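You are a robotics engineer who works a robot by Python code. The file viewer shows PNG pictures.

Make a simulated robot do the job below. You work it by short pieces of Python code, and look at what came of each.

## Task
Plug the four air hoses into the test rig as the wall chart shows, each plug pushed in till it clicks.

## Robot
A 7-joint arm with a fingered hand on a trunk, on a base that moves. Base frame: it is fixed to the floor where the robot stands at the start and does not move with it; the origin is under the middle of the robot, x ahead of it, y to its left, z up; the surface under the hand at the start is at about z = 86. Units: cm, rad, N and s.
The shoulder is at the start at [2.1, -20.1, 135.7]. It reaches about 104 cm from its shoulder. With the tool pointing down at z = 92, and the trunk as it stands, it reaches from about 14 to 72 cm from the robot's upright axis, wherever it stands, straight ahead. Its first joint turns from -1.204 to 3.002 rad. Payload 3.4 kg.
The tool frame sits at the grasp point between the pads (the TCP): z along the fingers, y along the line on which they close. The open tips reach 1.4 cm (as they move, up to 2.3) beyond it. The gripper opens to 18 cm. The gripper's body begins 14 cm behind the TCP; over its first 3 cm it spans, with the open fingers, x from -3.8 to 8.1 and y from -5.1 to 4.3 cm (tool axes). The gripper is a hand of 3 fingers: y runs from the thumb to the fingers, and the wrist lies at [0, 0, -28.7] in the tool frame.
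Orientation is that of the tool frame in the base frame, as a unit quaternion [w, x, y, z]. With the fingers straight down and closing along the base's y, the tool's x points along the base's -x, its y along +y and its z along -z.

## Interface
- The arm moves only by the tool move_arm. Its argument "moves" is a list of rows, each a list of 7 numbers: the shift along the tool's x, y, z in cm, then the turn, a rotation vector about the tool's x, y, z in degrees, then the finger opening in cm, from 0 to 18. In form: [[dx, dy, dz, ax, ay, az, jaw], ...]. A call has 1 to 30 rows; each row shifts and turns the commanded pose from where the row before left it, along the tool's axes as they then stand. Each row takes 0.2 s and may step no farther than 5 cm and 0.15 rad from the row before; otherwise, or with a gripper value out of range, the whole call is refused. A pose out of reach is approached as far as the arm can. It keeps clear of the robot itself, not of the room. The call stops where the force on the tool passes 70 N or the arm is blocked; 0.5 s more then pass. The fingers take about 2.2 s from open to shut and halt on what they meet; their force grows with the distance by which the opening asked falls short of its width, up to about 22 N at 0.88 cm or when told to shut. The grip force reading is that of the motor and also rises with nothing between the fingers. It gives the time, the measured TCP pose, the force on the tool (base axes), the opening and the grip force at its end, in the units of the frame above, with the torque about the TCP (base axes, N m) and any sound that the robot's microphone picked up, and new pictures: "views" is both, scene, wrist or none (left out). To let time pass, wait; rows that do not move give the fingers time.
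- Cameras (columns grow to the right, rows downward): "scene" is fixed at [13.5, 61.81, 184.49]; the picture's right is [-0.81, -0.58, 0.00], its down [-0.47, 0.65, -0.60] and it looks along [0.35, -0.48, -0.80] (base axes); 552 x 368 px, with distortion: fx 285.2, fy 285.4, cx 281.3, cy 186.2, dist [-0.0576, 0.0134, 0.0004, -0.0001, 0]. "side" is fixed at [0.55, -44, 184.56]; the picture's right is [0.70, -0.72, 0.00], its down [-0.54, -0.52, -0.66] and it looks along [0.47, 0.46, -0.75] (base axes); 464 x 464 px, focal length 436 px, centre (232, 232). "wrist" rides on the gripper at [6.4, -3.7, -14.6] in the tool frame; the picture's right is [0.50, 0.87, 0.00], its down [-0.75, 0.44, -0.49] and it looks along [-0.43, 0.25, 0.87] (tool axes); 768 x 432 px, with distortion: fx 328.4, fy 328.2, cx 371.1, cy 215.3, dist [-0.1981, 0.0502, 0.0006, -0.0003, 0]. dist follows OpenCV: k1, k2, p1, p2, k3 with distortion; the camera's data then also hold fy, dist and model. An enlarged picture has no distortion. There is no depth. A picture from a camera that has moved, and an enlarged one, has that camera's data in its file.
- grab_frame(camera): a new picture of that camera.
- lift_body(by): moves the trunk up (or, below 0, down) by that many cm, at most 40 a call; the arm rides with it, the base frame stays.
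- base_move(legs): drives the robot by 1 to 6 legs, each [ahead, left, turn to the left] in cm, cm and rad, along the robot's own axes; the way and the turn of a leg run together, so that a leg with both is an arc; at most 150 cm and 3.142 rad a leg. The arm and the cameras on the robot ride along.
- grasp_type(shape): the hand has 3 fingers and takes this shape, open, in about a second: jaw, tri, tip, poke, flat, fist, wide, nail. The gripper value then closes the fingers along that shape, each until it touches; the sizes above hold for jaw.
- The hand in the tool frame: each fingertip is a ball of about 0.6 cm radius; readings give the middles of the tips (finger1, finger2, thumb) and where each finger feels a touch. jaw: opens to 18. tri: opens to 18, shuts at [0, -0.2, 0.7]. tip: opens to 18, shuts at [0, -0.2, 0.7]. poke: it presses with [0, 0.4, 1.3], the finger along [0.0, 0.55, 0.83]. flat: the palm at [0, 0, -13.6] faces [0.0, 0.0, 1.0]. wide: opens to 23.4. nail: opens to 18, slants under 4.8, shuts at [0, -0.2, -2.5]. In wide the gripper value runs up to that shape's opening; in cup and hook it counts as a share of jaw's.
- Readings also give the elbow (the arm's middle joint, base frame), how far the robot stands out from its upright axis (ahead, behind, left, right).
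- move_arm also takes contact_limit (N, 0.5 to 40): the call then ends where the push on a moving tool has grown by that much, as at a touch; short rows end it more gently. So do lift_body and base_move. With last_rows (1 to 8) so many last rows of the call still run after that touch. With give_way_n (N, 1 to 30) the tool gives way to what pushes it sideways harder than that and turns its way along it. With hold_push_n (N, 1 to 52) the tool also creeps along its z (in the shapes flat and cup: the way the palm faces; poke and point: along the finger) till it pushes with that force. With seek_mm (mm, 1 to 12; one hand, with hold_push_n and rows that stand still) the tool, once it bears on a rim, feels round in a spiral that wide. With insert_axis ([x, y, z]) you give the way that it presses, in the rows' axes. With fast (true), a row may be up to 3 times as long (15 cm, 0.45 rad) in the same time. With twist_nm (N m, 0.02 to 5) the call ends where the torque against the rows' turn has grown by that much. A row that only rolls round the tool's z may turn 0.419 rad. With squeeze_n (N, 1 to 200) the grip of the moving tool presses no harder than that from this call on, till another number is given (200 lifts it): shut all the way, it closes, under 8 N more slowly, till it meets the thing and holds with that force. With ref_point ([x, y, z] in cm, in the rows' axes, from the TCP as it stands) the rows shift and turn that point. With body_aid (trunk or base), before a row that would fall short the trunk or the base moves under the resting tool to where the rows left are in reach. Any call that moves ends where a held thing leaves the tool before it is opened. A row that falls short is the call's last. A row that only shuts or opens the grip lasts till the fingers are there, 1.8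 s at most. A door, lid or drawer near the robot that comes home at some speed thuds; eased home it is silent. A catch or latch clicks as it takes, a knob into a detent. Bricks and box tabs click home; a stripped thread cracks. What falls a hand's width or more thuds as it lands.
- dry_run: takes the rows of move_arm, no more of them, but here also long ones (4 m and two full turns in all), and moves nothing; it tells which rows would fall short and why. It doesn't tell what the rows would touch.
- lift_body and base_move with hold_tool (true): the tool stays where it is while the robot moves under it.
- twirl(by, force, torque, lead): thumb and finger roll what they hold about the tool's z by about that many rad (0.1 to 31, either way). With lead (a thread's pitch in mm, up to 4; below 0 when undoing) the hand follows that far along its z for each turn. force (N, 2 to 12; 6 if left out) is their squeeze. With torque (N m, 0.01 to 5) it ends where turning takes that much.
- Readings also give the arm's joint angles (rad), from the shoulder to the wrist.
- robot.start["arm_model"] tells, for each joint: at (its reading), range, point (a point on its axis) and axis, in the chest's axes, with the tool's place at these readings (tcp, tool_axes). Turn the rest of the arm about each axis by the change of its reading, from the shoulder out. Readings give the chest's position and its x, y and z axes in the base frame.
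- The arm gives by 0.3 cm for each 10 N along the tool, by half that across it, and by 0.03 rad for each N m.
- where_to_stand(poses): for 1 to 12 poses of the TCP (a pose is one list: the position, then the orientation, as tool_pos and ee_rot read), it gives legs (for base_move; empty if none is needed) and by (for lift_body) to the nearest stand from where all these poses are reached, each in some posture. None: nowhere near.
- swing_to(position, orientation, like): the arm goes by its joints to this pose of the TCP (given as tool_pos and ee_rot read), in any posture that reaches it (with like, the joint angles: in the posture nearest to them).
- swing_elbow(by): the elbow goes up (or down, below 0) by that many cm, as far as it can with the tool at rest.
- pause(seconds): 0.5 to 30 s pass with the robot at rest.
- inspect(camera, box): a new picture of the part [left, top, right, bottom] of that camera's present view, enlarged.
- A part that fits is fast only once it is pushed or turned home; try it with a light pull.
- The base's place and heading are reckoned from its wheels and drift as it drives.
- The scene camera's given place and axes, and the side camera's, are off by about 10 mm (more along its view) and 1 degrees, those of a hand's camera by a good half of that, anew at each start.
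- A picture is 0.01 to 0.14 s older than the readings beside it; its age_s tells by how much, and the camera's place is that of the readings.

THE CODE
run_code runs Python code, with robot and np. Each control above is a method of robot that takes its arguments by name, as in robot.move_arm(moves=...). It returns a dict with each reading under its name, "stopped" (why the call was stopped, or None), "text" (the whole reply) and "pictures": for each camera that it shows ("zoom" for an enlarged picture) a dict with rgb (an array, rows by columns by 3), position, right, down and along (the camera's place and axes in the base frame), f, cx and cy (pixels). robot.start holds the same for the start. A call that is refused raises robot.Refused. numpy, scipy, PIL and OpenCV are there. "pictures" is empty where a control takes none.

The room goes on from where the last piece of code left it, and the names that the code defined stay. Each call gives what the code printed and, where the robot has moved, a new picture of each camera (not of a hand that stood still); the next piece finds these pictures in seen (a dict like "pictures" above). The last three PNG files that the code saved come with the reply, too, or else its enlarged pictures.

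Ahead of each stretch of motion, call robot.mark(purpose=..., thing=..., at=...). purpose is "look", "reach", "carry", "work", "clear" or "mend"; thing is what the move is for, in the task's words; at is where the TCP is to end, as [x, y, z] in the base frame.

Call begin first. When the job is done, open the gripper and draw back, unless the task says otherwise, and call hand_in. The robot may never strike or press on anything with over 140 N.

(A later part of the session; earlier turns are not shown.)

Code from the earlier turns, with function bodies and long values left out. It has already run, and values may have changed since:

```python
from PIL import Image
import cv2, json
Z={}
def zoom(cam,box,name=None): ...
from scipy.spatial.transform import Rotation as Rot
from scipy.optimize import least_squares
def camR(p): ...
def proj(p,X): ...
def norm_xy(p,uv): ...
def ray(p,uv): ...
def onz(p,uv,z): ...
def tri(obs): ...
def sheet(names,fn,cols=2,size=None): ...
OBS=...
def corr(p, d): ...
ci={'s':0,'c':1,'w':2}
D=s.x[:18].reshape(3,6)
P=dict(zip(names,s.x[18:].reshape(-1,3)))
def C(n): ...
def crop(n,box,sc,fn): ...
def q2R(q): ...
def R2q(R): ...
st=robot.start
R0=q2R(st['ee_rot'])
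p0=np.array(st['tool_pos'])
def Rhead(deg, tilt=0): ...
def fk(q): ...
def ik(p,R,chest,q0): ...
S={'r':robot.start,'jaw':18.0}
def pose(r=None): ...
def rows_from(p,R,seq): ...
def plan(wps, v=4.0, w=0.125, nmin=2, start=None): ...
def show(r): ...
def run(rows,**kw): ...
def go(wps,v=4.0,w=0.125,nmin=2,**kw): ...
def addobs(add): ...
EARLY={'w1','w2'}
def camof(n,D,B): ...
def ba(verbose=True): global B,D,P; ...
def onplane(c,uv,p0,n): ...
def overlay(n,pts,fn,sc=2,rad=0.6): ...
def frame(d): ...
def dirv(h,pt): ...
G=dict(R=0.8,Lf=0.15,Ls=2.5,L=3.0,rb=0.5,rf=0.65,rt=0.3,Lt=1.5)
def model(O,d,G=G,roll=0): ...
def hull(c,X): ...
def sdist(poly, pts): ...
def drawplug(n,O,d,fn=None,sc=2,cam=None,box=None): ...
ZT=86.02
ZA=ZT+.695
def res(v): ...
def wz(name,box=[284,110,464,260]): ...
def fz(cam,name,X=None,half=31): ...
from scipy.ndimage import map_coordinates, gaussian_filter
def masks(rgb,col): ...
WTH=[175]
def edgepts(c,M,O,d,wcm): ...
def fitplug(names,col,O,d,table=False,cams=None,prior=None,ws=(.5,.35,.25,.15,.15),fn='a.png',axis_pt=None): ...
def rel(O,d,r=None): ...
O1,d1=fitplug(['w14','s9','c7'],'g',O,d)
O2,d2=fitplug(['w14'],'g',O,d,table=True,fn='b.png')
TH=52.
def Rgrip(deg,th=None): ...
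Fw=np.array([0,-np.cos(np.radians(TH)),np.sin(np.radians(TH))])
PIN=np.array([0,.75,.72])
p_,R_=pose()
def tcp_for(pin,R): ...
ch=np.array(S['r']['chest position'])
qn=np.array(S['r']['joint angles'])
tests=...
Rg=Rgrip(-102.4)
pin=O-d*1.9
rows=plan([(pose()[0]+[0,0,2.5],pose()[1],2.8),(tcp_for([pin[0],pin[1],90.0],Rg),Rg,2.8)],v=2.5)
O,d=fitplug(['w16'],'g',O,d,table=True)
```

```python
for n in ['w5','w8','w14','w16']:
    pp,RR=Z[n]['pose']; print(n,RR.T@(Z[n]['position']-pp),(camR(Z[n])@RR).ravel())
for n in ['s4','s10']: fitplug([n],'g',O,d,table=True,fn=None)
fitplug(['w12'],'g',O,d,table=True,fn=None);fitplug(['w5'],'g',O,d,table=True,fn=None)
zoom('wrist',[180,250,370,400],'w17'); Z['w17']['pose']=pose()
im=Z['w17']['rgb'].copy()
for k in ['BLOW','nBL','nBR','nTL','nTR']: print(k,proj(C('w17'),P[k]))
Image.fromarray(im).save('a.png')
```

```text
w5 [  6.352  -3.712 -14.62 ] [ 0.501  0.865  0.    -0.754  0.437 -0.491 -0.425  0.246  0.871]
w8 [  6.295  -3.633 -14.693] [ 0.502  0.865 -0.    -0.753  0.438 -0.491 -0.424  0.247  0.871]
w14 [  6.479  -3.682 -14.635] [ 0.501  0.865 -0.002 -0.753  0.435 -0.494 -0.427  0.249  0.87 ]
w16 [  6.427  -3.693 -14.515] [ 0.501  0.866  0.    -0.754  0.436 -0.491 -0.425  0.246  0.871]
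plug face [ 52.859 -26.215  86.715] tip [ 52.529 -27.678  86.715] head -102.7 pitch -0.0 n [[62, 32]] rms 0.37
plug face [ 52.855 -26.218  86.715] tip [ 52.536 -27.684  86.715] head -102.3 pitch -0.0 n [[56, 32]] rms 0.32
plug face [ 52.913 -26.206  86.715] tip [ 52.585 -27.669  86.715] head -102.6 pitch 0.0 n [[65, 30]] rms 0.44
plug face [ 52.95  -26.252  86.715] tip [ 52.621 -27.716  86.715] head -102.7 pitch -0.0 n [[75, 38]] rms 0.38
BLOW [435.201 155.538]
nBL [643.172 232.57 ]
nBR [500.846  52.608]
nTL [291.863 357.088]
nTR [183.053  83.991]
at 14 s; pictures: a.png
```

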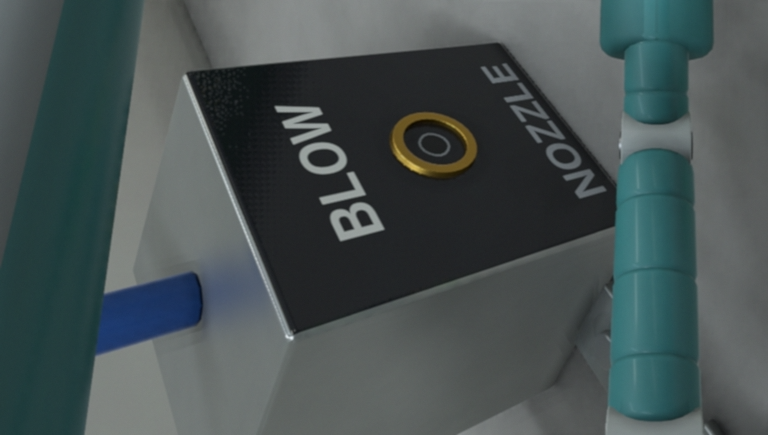

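```python
MT=np.array([6.37,-3.68,-14.62]); 
a_=np.radians(30); t_=np.arcsin(.4912)
MR=np.array([[.5,.8660,0],[-.8660*np.cos(t_),.5*np.cos(t_),-np.sin(t_)],[-.8660*np.sin(t_),.5*np.sin(t_),np.cos(t_)]])
def ortho(R): U,_,Vt=np.linalg.svd(R); return U@Vt
MR=ortho(MR)
for n in ['w1','w2','wt1','wt2','wt3']: Z[n]['pose']=(p0,R0)
def best_pose(p):
    pp,RR=p['pose']; Rc=ortho(camR(p)).T@MR; Rm=ortho(RR+Rc); return (pp+np.array(p['position'])-Rm@MT)/2,Rm
def wcam(p,d,e=np.zeros(6),tp=None):
    pp,RR=tp or best_pose(p); pp=pp+e[:3]; RR=Rot.from_rotvec(e[3:]).as_matrix()@RR
    q=dict(p); q['position']=pp+RR@MT; q['right'],q['down'],q['along']=MR@RR.T
    return corr(q,d)
def pkey(n): return tuple(np.round(Z[n]['pose'][0],2))
EP={}
def C(n):
    if n[0]=='w': return wcam(Z[n],D[2],EP.get(pkey(n),np.zeros(6)))
    return corr(Z[n],D[ci[n[0]]])
def Ctool(n,d=None): return wcam(Z[n],D[2] if d is None else d,tp=(np.zeros(3),np.eye(3)))
Z['w13']['pose']=Z['w12']['pose']; Z['w15']['pose']=Z['w14']['pose']
addobs({'w17':{'BLOW':(434,144.5),'nBR':(501,42),'nTL':(290,336),'nTR':(186,73)}})
OBS['gO']=[]
for n in ['s4','w5','w12','w16']:
    O_,d_=fitplug([n],'g',O if n=='w16' else np.array([52.9,-26.2,ZA]),d,table=True,fn=None); OBS['gO'].append((n,proj(C(n),O_)))
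tp4=[[2.29,1.3,0.59],[-2.24,1.26,0.7],[0.0,-2.59,0.79]]
FT=[('w11',tp4[0],(486,141),3),('w11',tp4[1],(377,295),1.5),('w11',tp4[2],(271,136),3),('wt1',st['fingertips'][1],(386,76),2.5),('wt2',st['fingertips'][2],(503,250),5),('wt3',st['fingertips'][0],(215,270),5)]
FS=[('s8','w11',tp4[1],(130+497/3,80+668/3),1.5),('s8','w11',tp4[0],(130+190/3,80+548/3),2)]
ONT=['gO']
def ba(verbose=True):
    global D,P,B,EP,ZT,ZA
    names=list(OBS); X0=np.array([P[k] if k in P else tri([(C(n),uv) for n,uv in OBS[k]])[0] for k in names])
    used=sorted(set(n for o in OBS.values() for n,_ in o)|set(f[0] for f in FS))
    keys=sorted(set(pkey(n) for n in used if n[0]=='w')); nk=len(keys); BP={n:best_pose(Z[n]) for n in used if n[0]=='w'}
    byc={n:[(i,uv) for i,k in enumerate(names) for m,uv in OBS[k] if m==n] for n in used}
    def res(v,lab=None):
        D=v[:18].reshape(3,6); B=v[18:21]; E=dict(zip(keys,v[21:21+6*nk].reshape(-1,6))); X=v[21+6*nk:].reshape(-1,3); P=dict(zip(names,X)); r=[]
        cams={}
        for n in used:
            c=wcam(Z[n],D[2],E[pkey(n)],BP[n]) if n[0]=='w' else corr(Z[n],D[ci[n[0]]])
            if n in EARLY:
                Rz=Rot.from_rotvec([0,0,B[2]]).as_matrix(); c['position']=Rz@c['position']+[B[0],B[1],0]
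                for a in ('right','down','along'): c[a]=Rz@c[a]
            cams[n]=c
            if byc[n]:
                ii=[i for i,_ in byc[n]]; e=np.atleast_2d(proj(c,X[ii]))-np.array([u for _,u in byc[n]])
                sg=np.hypot(1.1,0.025*c['f']/np.linalg.norm(X[ii]-c['position'],axis=1)); r+=list((e/sg[:,None]).ravel())
                if lab is not None: lab+=[(names[i],n,ee.round(1)) for i,ee,s_ in zip(ii,e,sg) if np.linalg.norm(ee)>2.2*s_]
        for n,t,uv,sg in FT:
            e=proj(Ctool(n,D[2]),t)-uv; r+=list(e/sg)
            if lab is not None: lab.append(('ft',n,e.round(1)))
        for n,m,t,uv,sg in FS:
            pp,RR=BP[m]; e=proj(cams[n],pp+E[pkey(m)][:3]+RR@np.array(t))-uv; r+=list(e/sg)
        for i,s in enumerate([1,1,.55]):
            r+=list(D[i,:3]/(np.array([.6,.6,1.6])*s))+list(D[i,3:]/(0.012*s))
        r+=list(B/[.5,.5,.01])
        for e in E.values(): r+=list(e/([.05]*3+[.0015]*3))
        b=np.array([P[k][2] for k in names if k[1:2]=='B' and len(k)==3]); r+=list((b-b.mean())/0.02); r.append((b.mean()-86)/0.7)
        t=np.array([P[k][2] for k in ['bL','rL','wL','bR','wR','rR','gL','gR']]); r+=list((t-b.mean()-.695)/0.08)
        r+=[(P[k][2]-b.mean()-.695)/.02 for k in ONT]
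        t=np.array([P[k][2] for k in ['OUT','IN','A','B','C','UP','DOWN','BLOW']]); r+=list((t-t.mean())/0.02)
        for a in ['vTR','vTL','lTL','lTR','nTL','nTR','rTR','rTL']:
            r+=list((P[a][:2]-P[a[0]+'B'+a[2]][:2])/0.04)
        return np.array(r)
    s=least_squares(res,np.r_[D.ravel(),B,np.ravel([EP.get(k,np.zeros(6)) for k in keys]),X0.ravel()],loss='soft_l1',f_scale=2,x_scale='jac',max_nfev=25)
    D=s.x[:18].reshape(3,6); B=s.x[18:21]; EP=dict(zip(keys,s.x[21:21+6*nk].reshape(-1,6))); P=dict(zip(names,s.x[21+6*nk:].reshape(-1,3)))
    lab=[]; res(s.x,lab); ZT=np.mean([P[k][2] for k in names if k[1:2]=='B' and len(k)==3]); ZA=ZT+.695
    print(D,B,np.sqrt(np.mean(s.fun**2)),'table',ZT); print(lab); print(np.array(list(EP.values())))
    for k in (names if verbose else ['OUT','IN','A','B','C','UP','DOWN','BLOW']): print(k,P[k])
import time; t0=time.time(); ba(False); print(P['gO'],time.time()-t0)
O,d=fitplug(['w16'],'g',O,d,table=True); 
```

```text
plug face [ 52.859 -26.215  86.715] tip [ 52.529 -27.678  86.715] head -102.7 pitch -0.0 n [[62, 32]] rms 0.36
plug face [ 52.939 -26.24   86.715] tip [ 52.609 -27.704  86.715] head -102.7 pitch -0.0 n [[75, 38]] rms 0.38
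plug face [ 52.862 -26.187  86.715] tip [ 52.533 -27.65   86.715] head -102.7 pitch 0.0 n [[65, 30]] rms 0.47
plug face [ 52.838 -26.601  86.715] tip [ 52.532 -28.069  86.715] head -101.8 pitch 0.0 n [[40, 18]] rms 0.39
[[ 0.653  0.012  0.048  0.002  0.011 -0.004]
 [-0.206 -0.588  1.442  0.    -0.01   0.008]
 [ 0.03  -0.126  1.281  0.002  0.006  0.003]] [0.199 0.067 0.006] 0.5784568789059376 table 86.15076415557641
[('lBL', 'w1', array([-0.1,  3. ])), ('ft', 'w11', array([ 0.8, -0.8])), ('ft', 'w11', array([-1.2, -1.2])), ('ft', 'w11', array([-0. ,  1.9])), ('ft', 'wt1', array([ 1.1, -0.3])), ('ft', 'wt2', array([0.9, 7.4])), ('ft', 'wt3', array([-0. , -5.1]))]
[[ 0.002  0.001  0.019 -0.    -0.001  0.   ]
 [-0.031  0.011 -0.022  0.     0.001  0.   ]
 [ 0.01  -0.076 -0.013  0.001  0.    -0.   ]
 [ 0.012  0.064  0.014 -0.    -0.001 -0.   ]]
OUT [66.528 38.738 90.588]
IN [65.769 23.257 90.591]
A [65.462 17.272 90.585]
B [65.207 11.795 90.588]
C [64.936  6.28  90.591]
UP [64.205 -8.24  90.589]
DOWN [ 63.903 -14.213  90.586]
BLOW [ 63.222 -28.179  90.588]
[ 52.874 -26.303  86.851] 7.401437520980835
plug face [ 52.894 -26.388  86.846] tip [ 52.585 -27.856  86.846] head -101.9 pitch 0.0 n [[40, 18]] rms 0.41
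at 14 s; pictures: a.png
```

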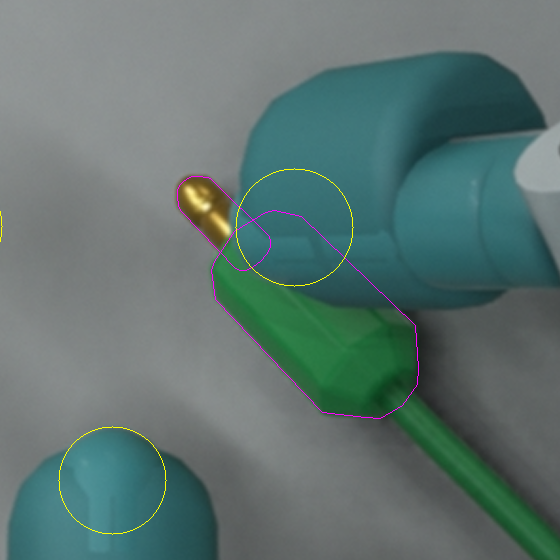

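```python
def rawpose(r): return np.array(r['tool_pos'],float),q2R(r['ee_rot'])
def upd():
    p=dict(robot.grab_frame(camera='wrist')['pictures']['wrist']); p['pose']=rawpose(S['r']); S['pose']=best_pose(p); S['pic']=p
def pose(r=None): return rawpose(r) if r else S['pose']
def wz(name,box=[270,100,490,290]):
    zoom('wrist',box,name); Z[name]['pose']=rawpose(S['r']); Z[name]['tips']=S['r']['fingertips']; return Z[name]
def pkey(n): return tuple(np.round(Z[n]['pose'][0],2))
def show(r):
    p,R=pose(); f=R@Fw
    print('t',r['time_s'],'pinch',p+R@PIN,'head',np.degrees(np.arctan2(f[1],f[0])).round(1),'pitch',np.degrees(np.arcsin(f[2])).round(1),'F',r['contact_force'],'T',r['torque'],'gap',r['finger_gap'],'ff',r['finger_force'],'stopped',r['stopped'])
    print('  tips',r['fingertips'],'q',r['joint angles'],'elbow',r['elbow'])
    for k in r:
        if k not in robot.start and not k.startswith(('joints allow','stopped in')): print('  ',k,r[k])
def run(rows,**kw):
    kw.setdefault('views','none')
    for i in range(0,len(rows),30):
        r=robot.move_arm(moves=rows[i:i+30],**kw); S['r']=r; S['jaw']=rows[i:i+30][-1][6]
        if r['stopped']: break
    upd(); show(r); return r
def rel(O,d):
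    p,R=pose(); _,a,b=frame(d)
    for nm,t in zip(['f1','f2','th'],S['r']['fingertips']):
        X=p+R@np.array(t)-O; print('  ',nm,'along/left/up',np.array([X@d,X@a,X@b]))
upd()
O=np.array([52.88,-26.32,ZA]); h=-102.3; d=dirv(np.radians(h),0); Rg=Rgrip(h); pin=O-1.9*d
robot.mark(purpose='reach',thing='green hose, right plug',at=[float(x) for x in tcp_for([pin[0],pin[1],86.95],Rg)])
p_,R_=pose()
seq=[(tcp_for([pin[0],pin[1],z],Rg),Rg,2.8) for z in [89.5,89,88.5,88,87.6,87.3,87.1,86.95,86.85]]
r=run(rows_from(p_,R_,seq),contact_limit=2.5)
wz('w18'); fz('side','s11',O)
O1,d1=fitplug(['w18','s11'],'g',O,d); rel(O1,d1)
```

```text
t 16.4 pinch [ 53.182 -24.41   86.952] head -102.5 pitch 0.2 F [-0.3, 0.9, 0.5] T [-0.01, 0.01, 0.01] gap 2.88 ff 0.0 stopped None
  tips [[1.82, 1.04, 0.61], [-1.71, 0.99, 0.71], [0.03, -1.96, 0.74]] q [1.07, 0.857, -1.721, 1.59, 0.784, -1.89, -0.447] elbow [30.03, -19.92, 121.79]
plug face [ 52.86  -26.301  86.85 ] tip [ 52.536 -27.766  86.851] head -102.5 pitch 0.0 n [[60, 20], [39, 32]] rms 0.46
   f1 along/left/up [-2.181 -1.914 -0.055]
   f2 along/left/up [-2.072  1.616 -0.083]
   th along/left/up [-0.237 -0.119  2.23 ]
at 16 s; pictures: scene, wrist, side, a.png
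```

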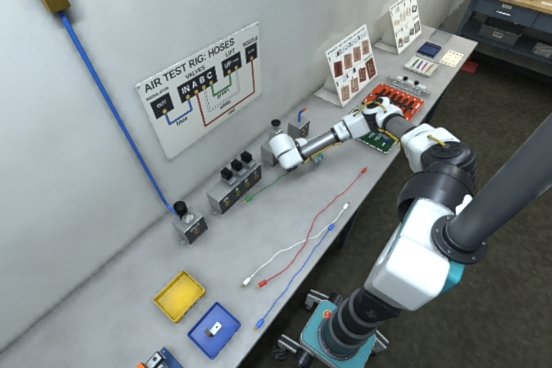

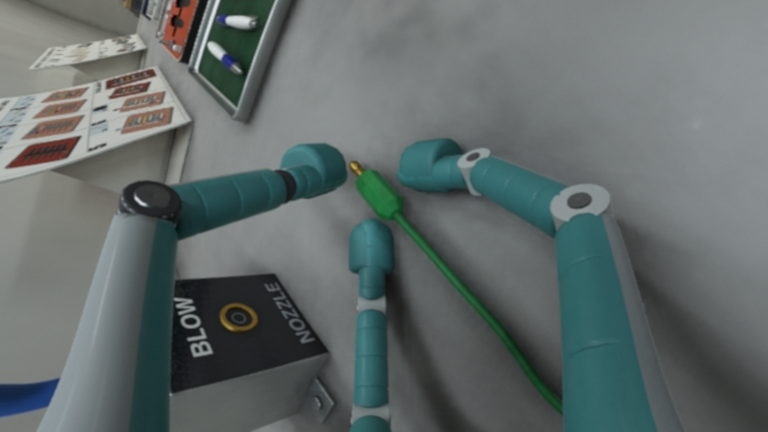

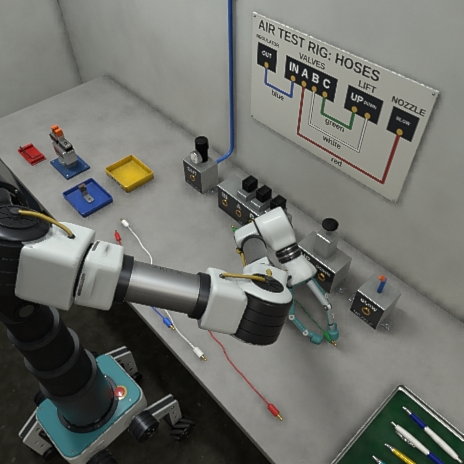

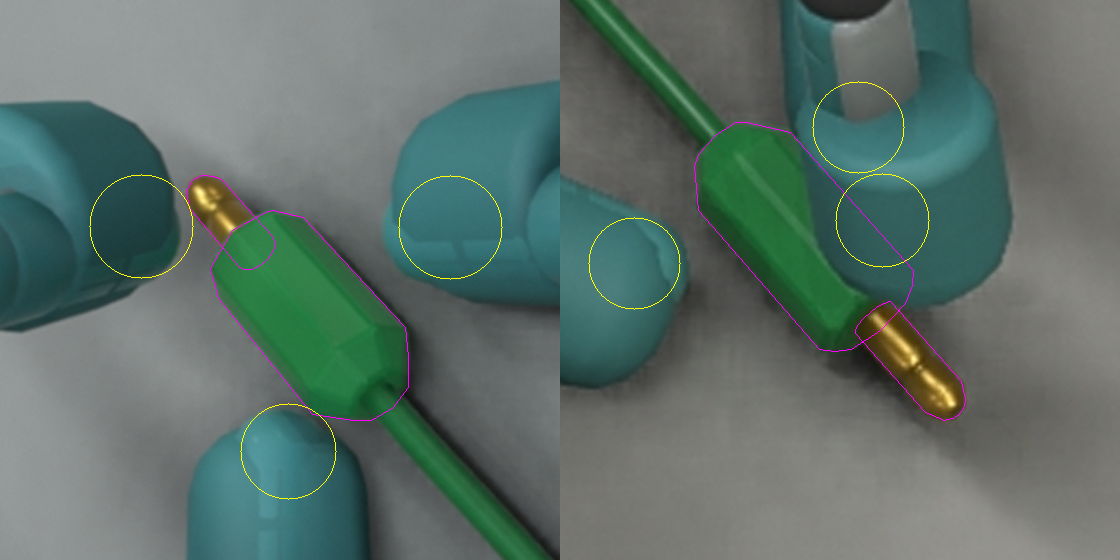

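```python
r=run([[0,0,0,0,0,0,0.6]]*3)
wz('w19'); fz('side','s12',O)
O1,d1=fitplug(['w19','s12'],'g',O,d); rel(O1,d1)
```

```text
t 18.5 pinch [ 53.159 -24.353  87.126] head -102.4 pitch 0.1 F [0.0, -0.4, 2.6] T [-0.01, -0.02, -0.02] gap 0.72 ff 10.9 stopped stopped in row 3: the held thing left the tool; the commanded pose is now the measured one
  tips [[0.82, -0.12, 0.64], [-0.8, 0.18, 0.61], [-0.05, -0.55, 0.51]] q [1.072, 0.857, -1.721, 1.59, 0.785, -1.892, -0.449] elbow [30.34, -19.86, 122.16]
   mean force [0.25, 0.21, 1.0]
   touch [[0.49, 0.0, 1.06], [-0.53, 0.3, 1.08], None]
plug face [ 52.864 -26.355  86.414] tip [ 52.755 -27.815  86.087] head -94.3 pitch -12.6 n [[6, 0], [23, 36]] rms 0.57
   f1 along/left/up [-1.943 -0.732  1.051]
   f2 along/left/up [-1.873  0.901  0.842]
   th along/left/up [-1.759  0.106  1.521]
at 19 s; pictures: scene, wrist, side, a.png
```

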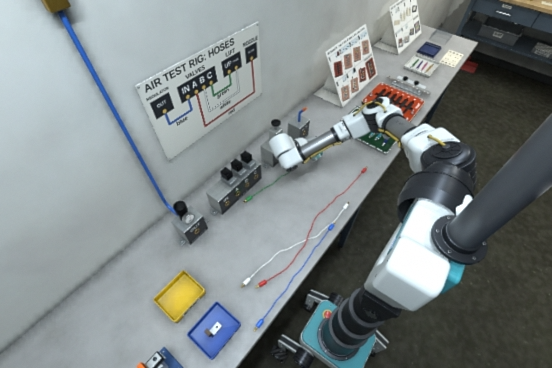

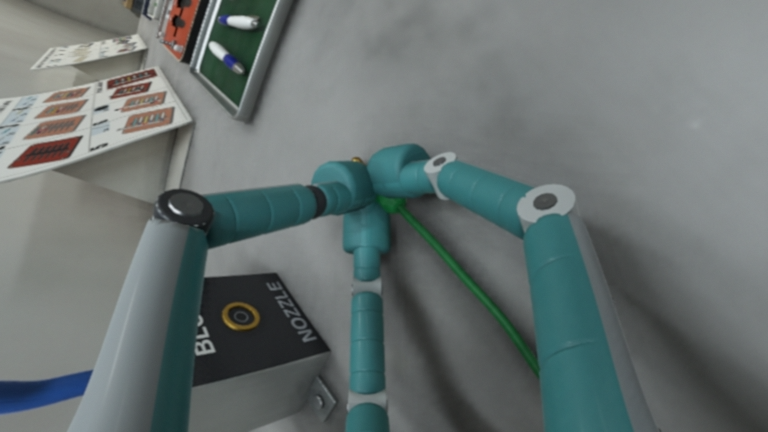

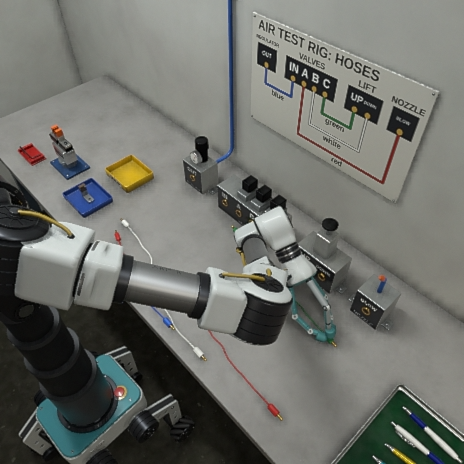

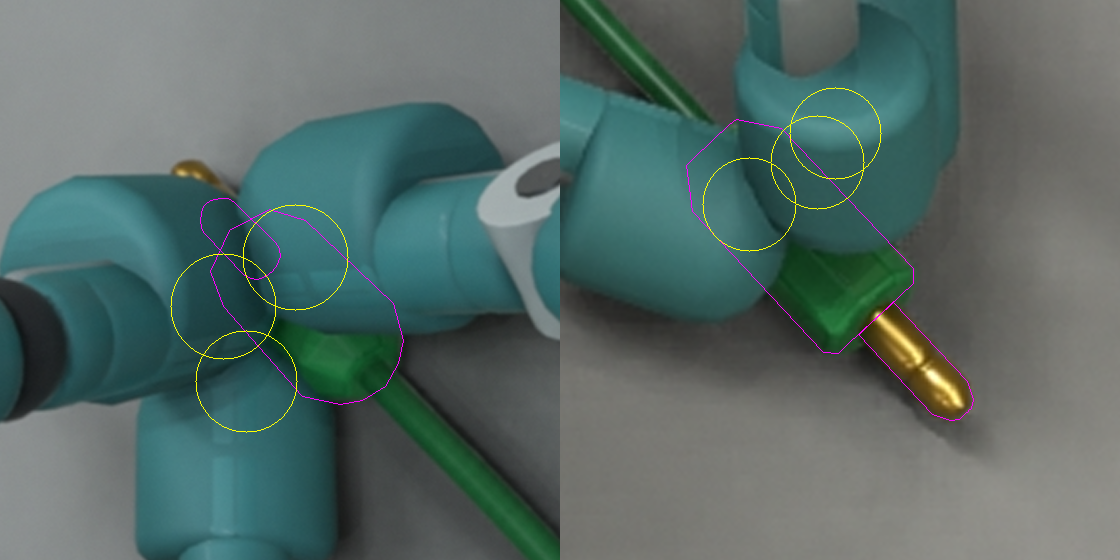

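```python
def setTH(t):
    global TH,Fw
    TH=t; Fw=np.array([0,-np.cos(np.radians(TH)),np.sin(np.radians(TH))])
setTH(60.)
Rg=Rgrip(-102.3); pin=O-1.85*d
p_,R_=pose()
rows=plan([(p_+[0,0,.7],R_,2.8),(tcp_for([pin[0],pin[1],88.3],Rg),Rg,2.8)],v=.5,w=.06)
print(len(rows),robot.dry_run(moves=rows)['text'])
print(robot.dry_run(moves=rows+rows_from(tcp_for([pin[0],pin[1],88.3],Rg),Rg,[(tcp_for([pin[0],pin[1],86.5],Rg),Rg,2.8)]))['text'])
```

```text
6 every row is in reach
fingertips at the last pose, as now bent (base frame): [[52.4, -24.8, 89.0], [53.9, -25.0, 88.8], [53.2, -25.1, 89.4]]
every row is in reach
fingertips at the last pose, as now bent (base frame): [[52.4, -24.8, 87.2], [53.9, -25.0, 87.0], [53.2, -25.1, 87.6]]
at 19 s; pictures: scene, wrist, side
```

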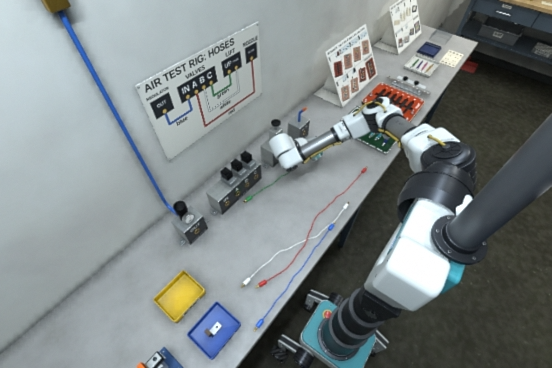

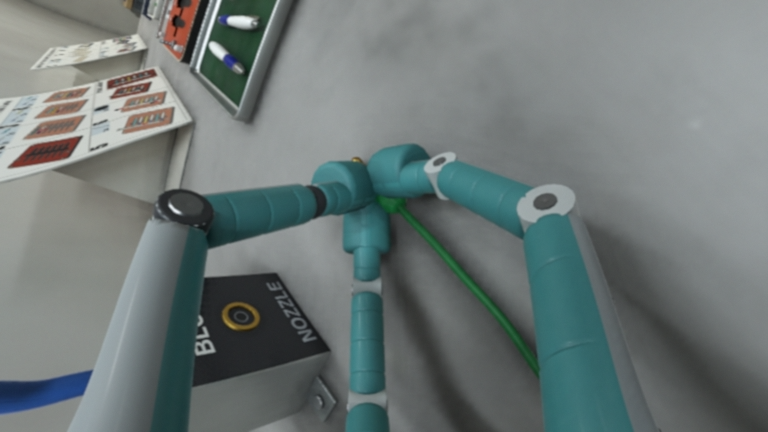

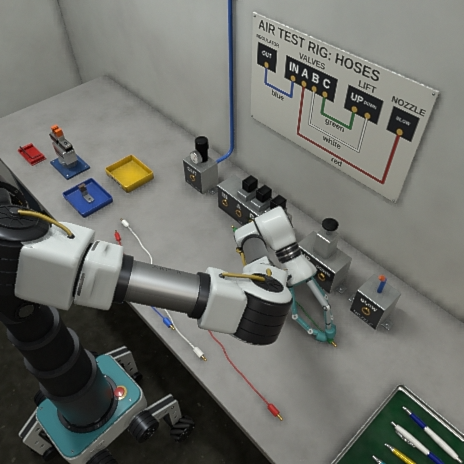

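```python
wz('w20',[330,140,430,230]); Image.fromarray(Z['w20']['rgb']).resize((1536,870),Image.BICUBIC).save('a.png')
Image.fromarray(Z['s12']['rgb']).crop((120,120,320,320)).resize((1000,1000),Image.BICUBIC).save('b.png')
Image.fromarray(Z['s11']['rgb']).crop((120,120,320,320)).resize((1000,1000),Image.BICUBIC).save('c.png')
```

```text
at 19 s; pictures: a.png, b.png, c.png
```

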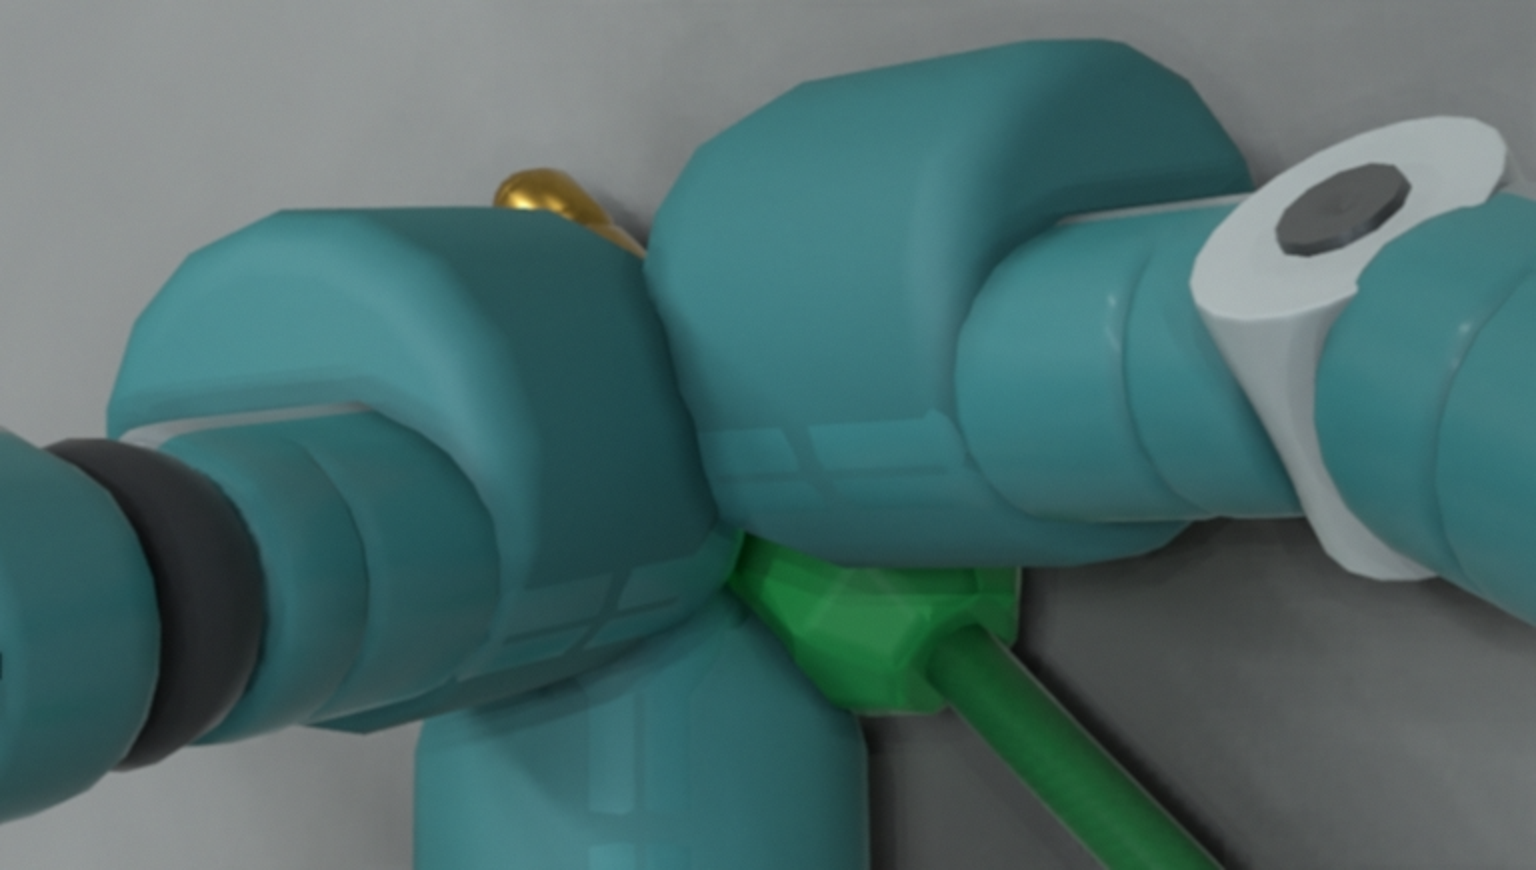

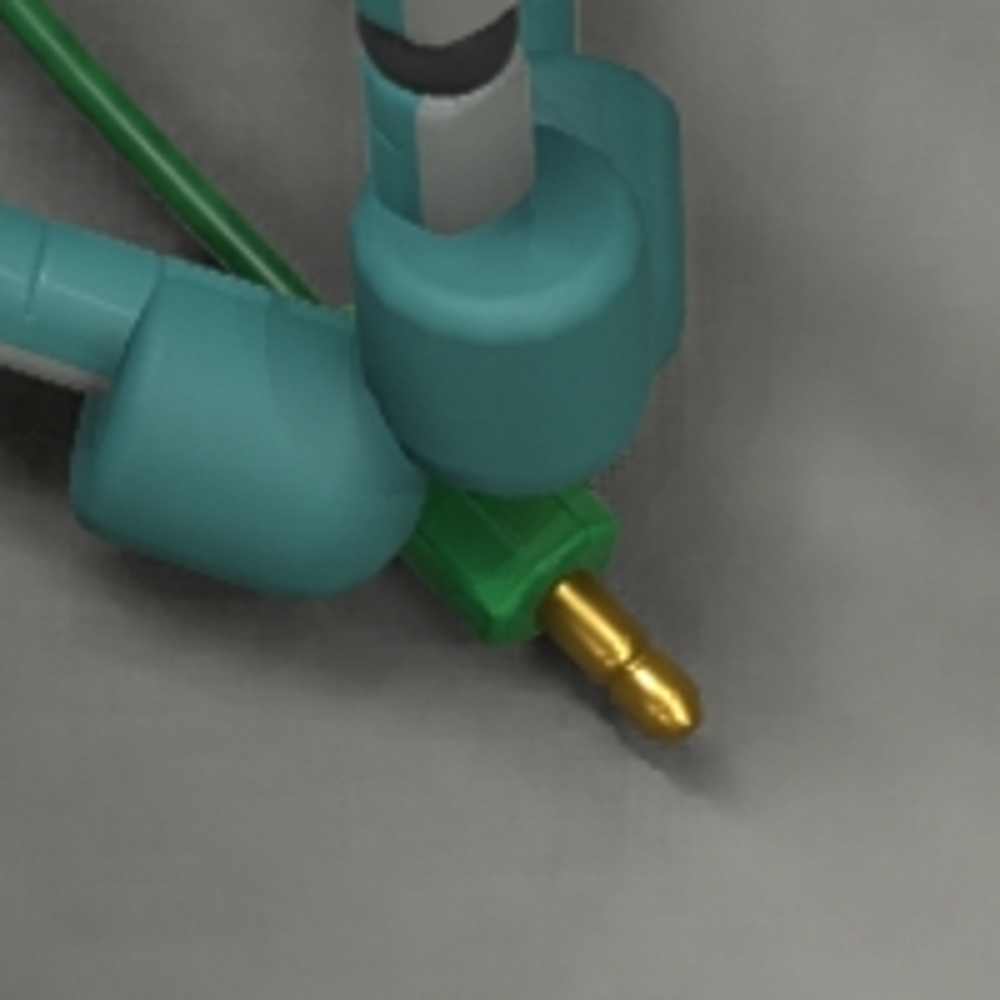

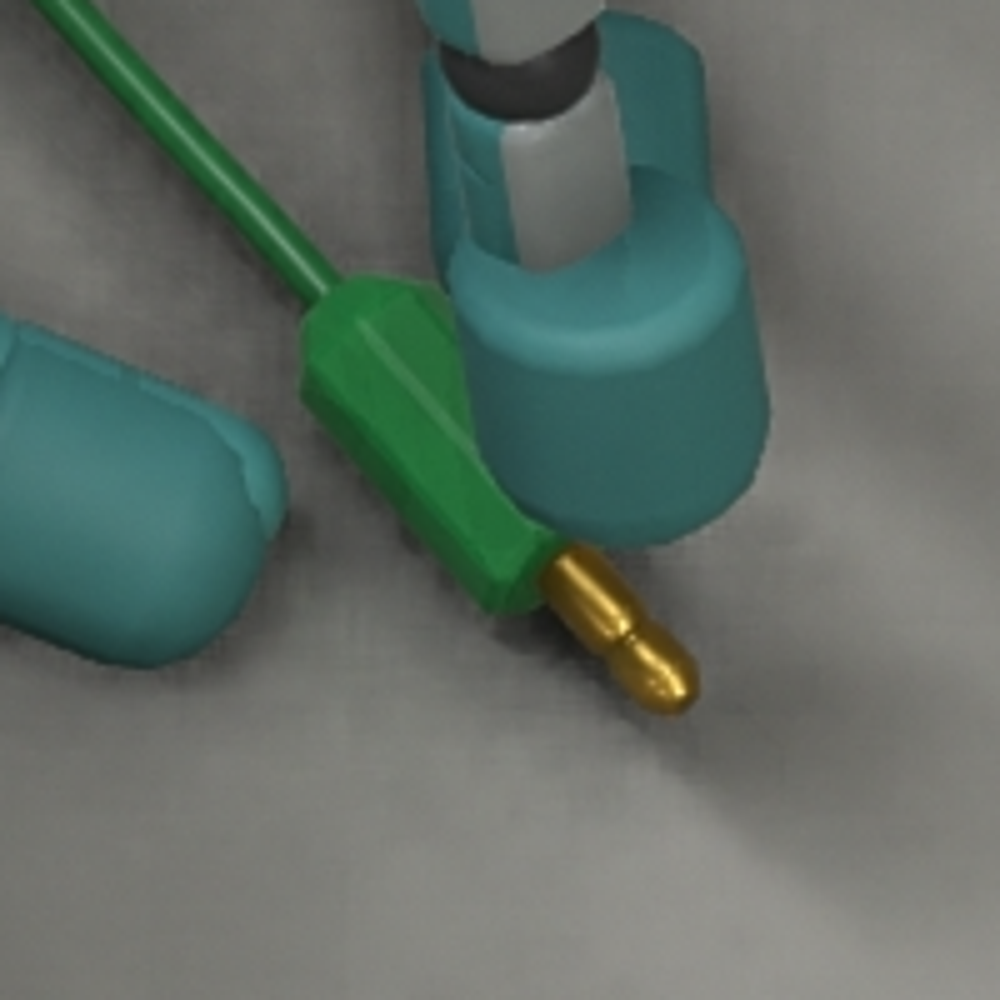

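```python
robot.mark(purpose='mend',thing='green hose, right plug',at=[float(x) for x in tcp_for([pin[0],pin[1],86.8],Rg)])
pin=O+0.2*d-1.6*d
rows=plan([(p_+[0,0,.6],R_,2.8),(tcp_for([pin[0],pin[1],88.0],Rg),Rg,2.8)],v=.5,w=.06)
rows[0][6]=2.0
for x in rows[1:]: x[6]=2.8
r=run(rows)
wz('w21'); fz('side','s13',O)
O1,d1=fitplug(['w21','s13'],'g',O+.2*d,d,table=True); rel(O1,d1)
```

```text
t 20.4 pinch [ 53.325 -25.064  87.938] head -102.6 pitch -0.2 F [0.3, 0.1, 0.5] T [0.01, -0.01, 0.01] gap 2.85 ff 0.0 stopped None
  tips [[1.82, 1.1, 0.69], [-1.81, 1.03, 0.76], [-0.01, -2.03, 0.65]] q [1.066, 0.796, -1.765, 1.518, 0.744, -1.972, -0.438] elbow [31.63, -18.0, 121.03]
plug face [ 52.757 -26.403  86.843] tip [ 52.442 -27.869  86.843] head -102.1 pitch 0.0 n [[47, 18], [52, 31]] rms 0.67
   f1 along/left/up [-1.645 -1.544  0.81 ]
   f2 along/left/up [-1.518  2.085  0.83 ]
   th along/left/up [-0.091  0.276  3.534]
at 20 s; pictures: scene, wrist, side, a.png
```

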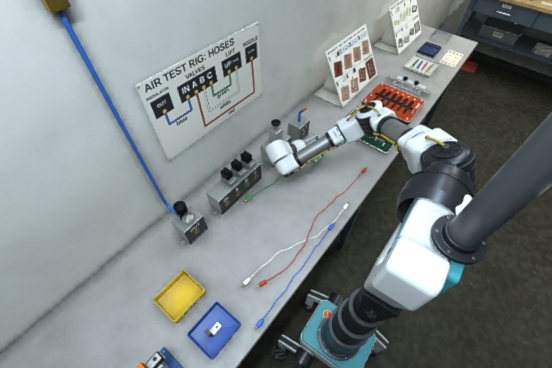

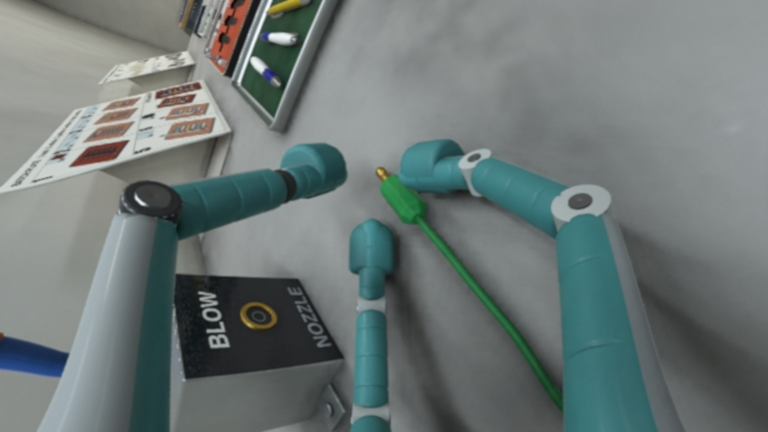

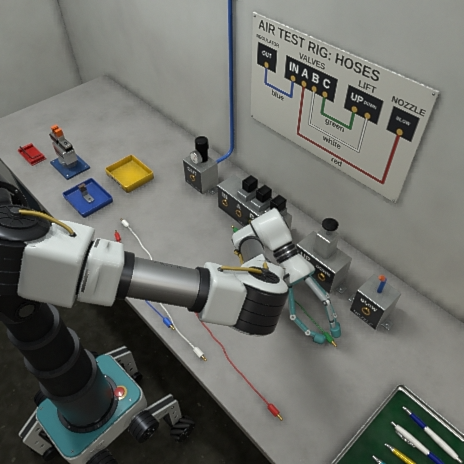

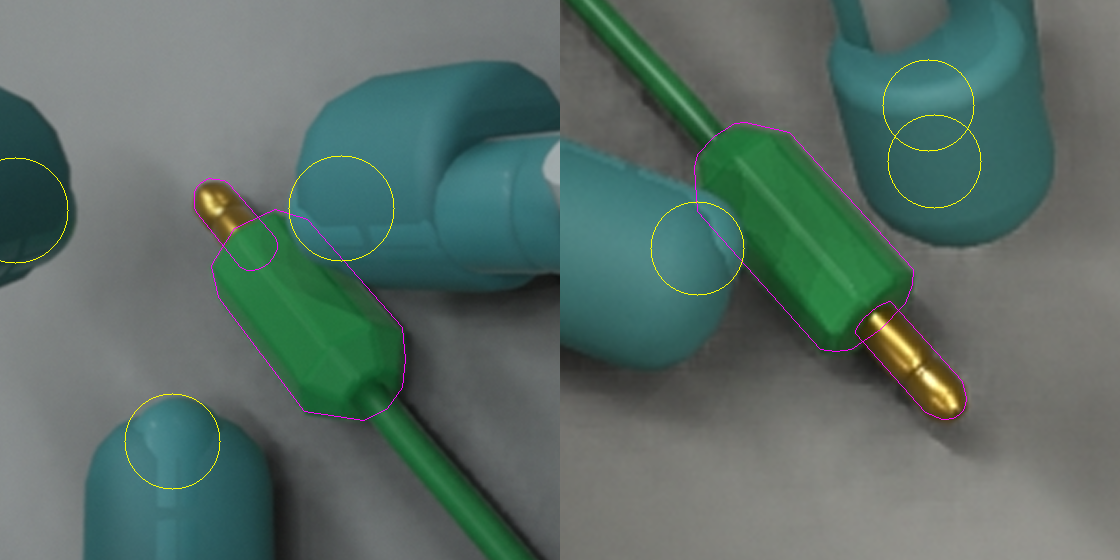

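```python
import inspect as _i
def fitplug(names,col,O,d,table=False,cams=None,ws=(.5,.35,.25,.15,.15),fn='a.png',axis_pt=None,pts=None,quiet=False):
    cams=cams or [C(n) for n in names]; Ms=[masks(Z[n]['rgb'],col) for n in names]
    v=np.r_[O,np.arctan2(d[1],d[0]),np.arcsin(d[2]/np.linalg.norm(d))]; v0=v.copy()
    for w in ws:
        E=[edgepts(c,M,v[:3],dirv(v[3],v[4]),w) for c,M in zip(cams,Ms)]
        def res(v):
            r=[]; dd=dirv(v[3],v[4]); mm=model(v[:3],dd)
            for c,e in zip(cams,E):
                sc=c['f']/np.linalg.norm(v[:3]-c['position'])
                for X,p in zip(mm,e):
                    if len(p): r+=list(sdist(hull(c,X),p)/np.hypot(1.0,0.03*sc))
            if table: r+=[(v[2]-ZA)/.003,v[4]/.002]
            if axis_pt is not None: r+=list(np.cross(axis_pt[0]-v[:3],dd)/axis_pt[1])
            for i,s_,uv in (pts or []): r+=list((proj(cams[i],v[:3]+s_*dd)-uv)/1.0)
            r+=list((v-v0)/[1,1,1,.5,.5])
            return np.array(r)
        s=least_squares(res,v,loss='soft_l1'); v=s.x
    O,d=v[:3],dirv(v[3],v[4])
    if not quiet: print('plug face',O,'tip',O+d*G['Lt'],'head',np.degrees(v[3]).round(1),'pitch',np.degrees(v[4]).round(1),'n',[[len(p) for p in e] for e in E],'rms',np.sqrt(np.mean(s.fun**2)).round(2))
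    if fn: drawfit(names,cams,O,d,fn)
    return O,d
def drawfit(names,cams,O,d,fn,extra=()):
    ims=[]
    for n,c in zip(names,cams):
        sc=c['f']/np.linalg.norm(O-c['position']); m=proj(c,O-d*.3); hw=3.8*sc
        k=560/(2*hw); A=np.array([[k,0,280-k*m[0]],[0,k,280-k*m[1]]])
        im=cv2.warpAffine(Z[n]['rgb'],A,(560,560),flags=cv2.INTER_CUBIC)
        for X in model(O,d): cv2.polylines(im,[np.round(hull(c,X)@A[:,:2].T+A[:,2]).astype(np.int32)],True,(255,0,255),1)
        for X in extra: cv2.polylines(im,[np.round(np.atleast_2d(proj(c,X))@A[:,:2].T+A[:,2]).astype(np.int32)],True,(0,255,255),1)
        pp,RR=pose()
        for t in S['r']['fingertips']:
            X=pp+RR@np.array(t); u=A[:,:2]@proj(c,X)+A[:,2]; cv2.circle(im,(int(round(u[0])),int(round(u[1]))),int(.6*k*c['f']/np.linalg.norm(X-c['position'])),(255,255,0),1)
        ims.append(im)
    Image.fromarray(np.hstack(ims)).save(fn)
O1,d1=fitplug(['w21'],'g',O1,d1,table=True,fn=None); rel(O1,d1)
O,d=O1,d1; h=-102.2; Rg=Rgrip(h); pin=O-1.6*d
p_,R_=pose()
seq=[(tcp_for([pin[0],pin[1],z],Rg),Rg,j) for z,j in [(87.7,2.8),(87.4,2.8),(87.2,2.4),(87.0,2.4),(86.85,2.4),(86.7,2.4),(86.55,2.4),(86.4,2.4)]]
r=run(rows_from(p_,R_,seq),contact_limit=3)
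wz('w22'); O1,d1=fitplug(['w22'],'g',O,d,table=True); rel(O1,d1)
```

```text
plug face [ 52.786 -26.381  86.846] tip [ 52.48  -27.849  86.846] head -101.8 pitch -0.0 n [[47, 18]] rms 0.39
   f1 along/left/up [-1.626 -1.559  0.807]
   f2 along/left/up [-1.479  2.069  0.827]
   th along/left/up [-0.063  0.252  3.531]
t 22.6 pinch [ 53.089 -24.785  86.803] head -102.1 pitch 0.2 F [0.4, 0.5, 2.5] T [-0.02, 0.03, 0.03] gap 2.33 ff 0.0 stopped stopped in row 8: the force on the tool changed by as much as was asked; the commanded pose now lies on the row's line, as far along as the tool got
  tips [[1.44, 0.81, 0.74], [-1.61, 0.85, 0.69], [-0.03, -1.88, 0.85]] q [1.047, 0.784, -1.772, 1.504, 0.728, -1.958, -0.426] elbow [31.69, -17.61, 120.12]
   touch [[2.2, 1.72, 0.64], [-2.32, 1.73, 0.69], None]
plug face [ 52.782 -26.376  86.846] tip [ 52.476 -27.845  86.845] head -101.8 pitch -0.0 n [[50, 16]] rms 0.45
   f1 along/left/up [-1.642 -1.464 -0.112]
   f2 along/left/up [-1.687  1.586 -0.106]
   th along/left/up [-0.199 -0.014  2.174]
at 23 s; pictures: scene, wrist, side, a.png
```

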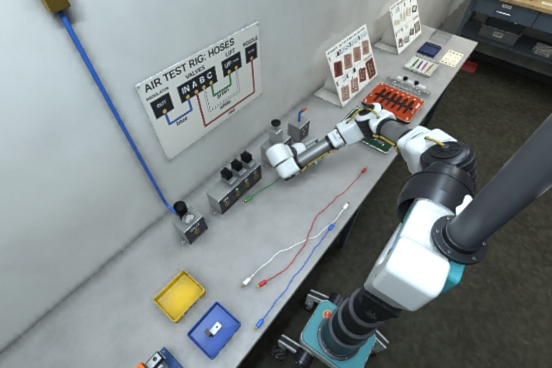

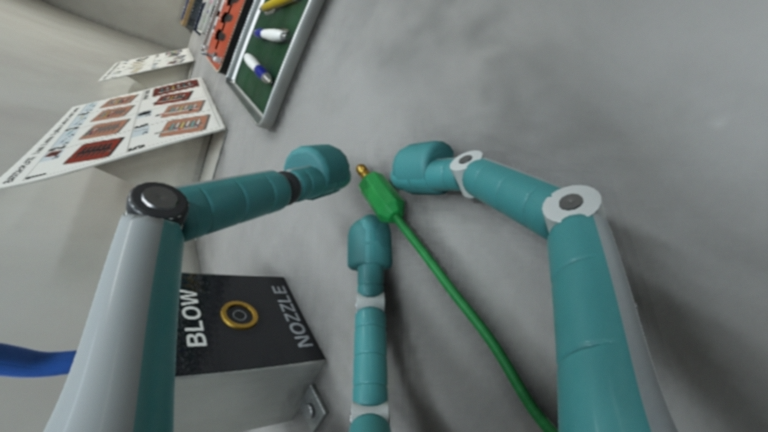

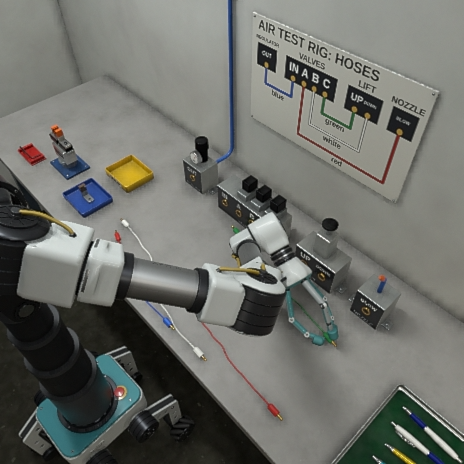

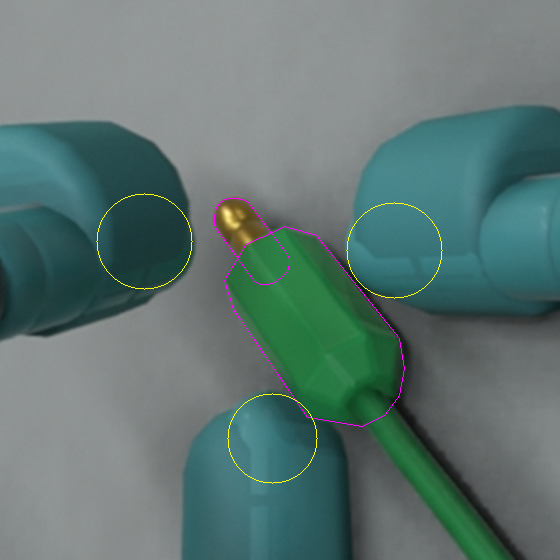

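```python
p_,R_=pose()
rows=rows_from(p_,R_,[(p_-[0,0,.1],R_,0.0)])+[[0,0,0,0,0,0,0.0]]*3
r=run(rows,squeeze_n=4)
wz('w23'); fz('side','s14',O)
O1,d1=fitplug(['w23','s14'],'g',O,d,ws=(.25,.2,.15,.15)); rel(O1,d1)
```

```text
t 24.4 pinch [ 53.065 -24.805  86.634] head -102.1 pitch 0.2 F [0.2, 0.2, 0.9] T [0.0, 0.02, 0.0] gap 0.46 ff 3.9 stopped None
  tips [[1.02, 0.34, 0.81], [-1.19, 0.51, 0.77], [-0.02, -0.59, 0.75]] q [1.044, 0.782, -1.772, 1.501, 0.726, -1.957, -0.424] elbow [31.56, -17.59, 120.02]
   mean force [-0.26, 0.08, 1.14]
   touch [[0.61, 0.45, 0.8], [-0.7, 0.46, 0.86], [0.01, -0.32, 0.85]]
plug face [ 52.716 -26.564  86.71 ] tip [ 52.429 -28.035  86.645] head -101.0 pitch -2.5 n [[14, 0], [23, 32]] rms 0.61
   f1 along/left/up [-1.538 -1.02   0.163]
   f2 along/left/up [-1.613  1.192  0.042]
   th along/left/up [-1.147  0.009  1.023]
at 24 s; pictures: scene, wrist, side, a.png
```

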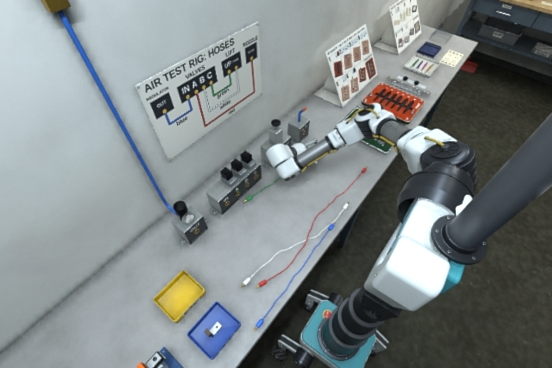

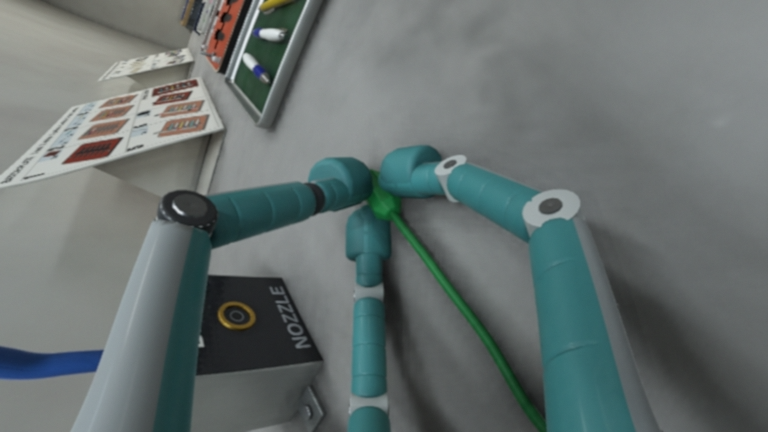

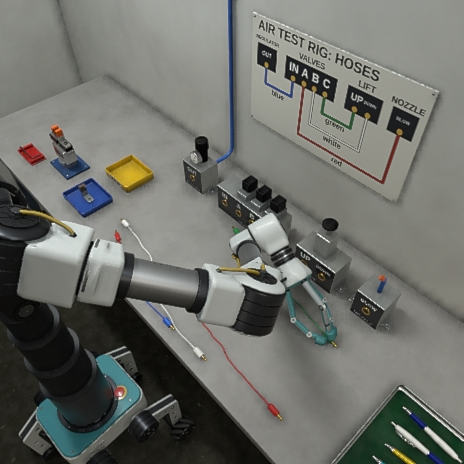

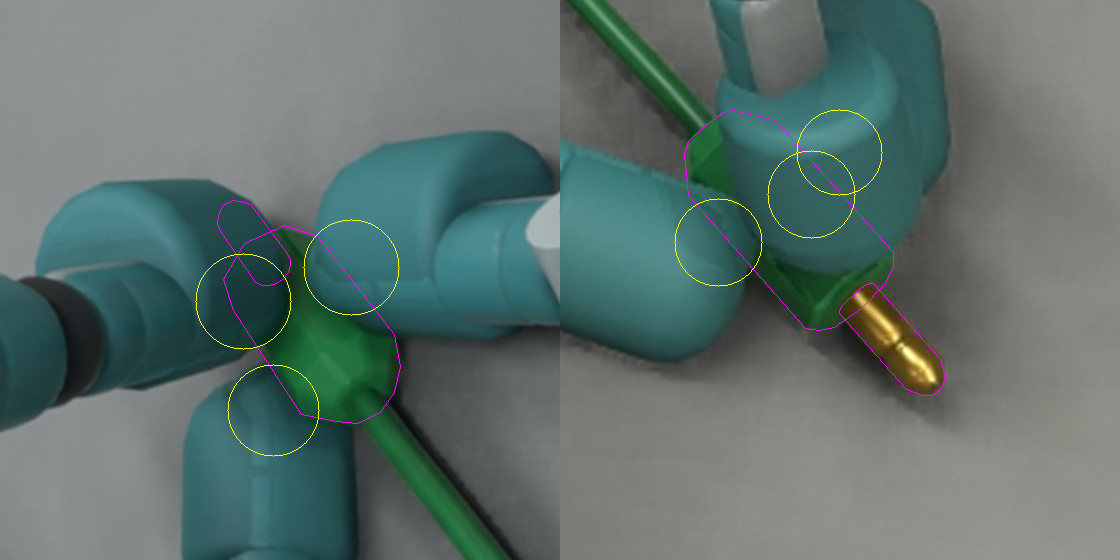

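```python
robot.mark(purpose='carry',thing='green hose, right plug',at=[float(x) for x in tcp_for(P['UP']-[4,0,0],Rgrip(-3))])
p_,R_=pose()
r=run(rows_from(p_,R_,[(p_+[0,0,z],R_,0.0) for z in (.4,1.1,1.8,2.2)]),squeeze_n=7)
wz('w24'); fz('side','s15',O+[0,0,2.2])
O2,d2=fitplug(['w24','s15'],'g',O1+[0,0,2.2],d1,ws=(.4,.25,.2,.15,.15)); rel(O2,d2)
```

```text
t 25.6 pinch [ 53.154 -24.905  88.732] head -102.0 pitch 0.0 F [-0.1, -0.3, -0.5] T [-0.02, 0.01, 0.03] gap 0.55 ff 7.0 stopped None
  tips [[1.03, 0.49, 0.76], [-1.11, 0.47, 0.7], [0.0, -0.54, 0.6]] q [1.066, 0.81, -1.756, 1.552, 0.73, -1.991, -0.436] elbow [31.41, -18.19, 120.89]
   touch [[0.59, 0.56, 0.79], [-0.84, 0.41, 0.79], [-0.01, -0.14, 0.8]]
plug face [ 52.858 -26.563  88.606] tip [ 52.621 -28.028  88.387] head -99.2 pitch -8.4 n [[10, 0], [22, 36]] rms 0.46
   f1 along/left/up [-1.602 -1.009  0.094]
   f2 along/left/up [-1.546  1.13   0.161]
   th along/left/up [-1.323 -0.004  1.123]
at 26 s; pictures: scene, wrist, side, a.png
```

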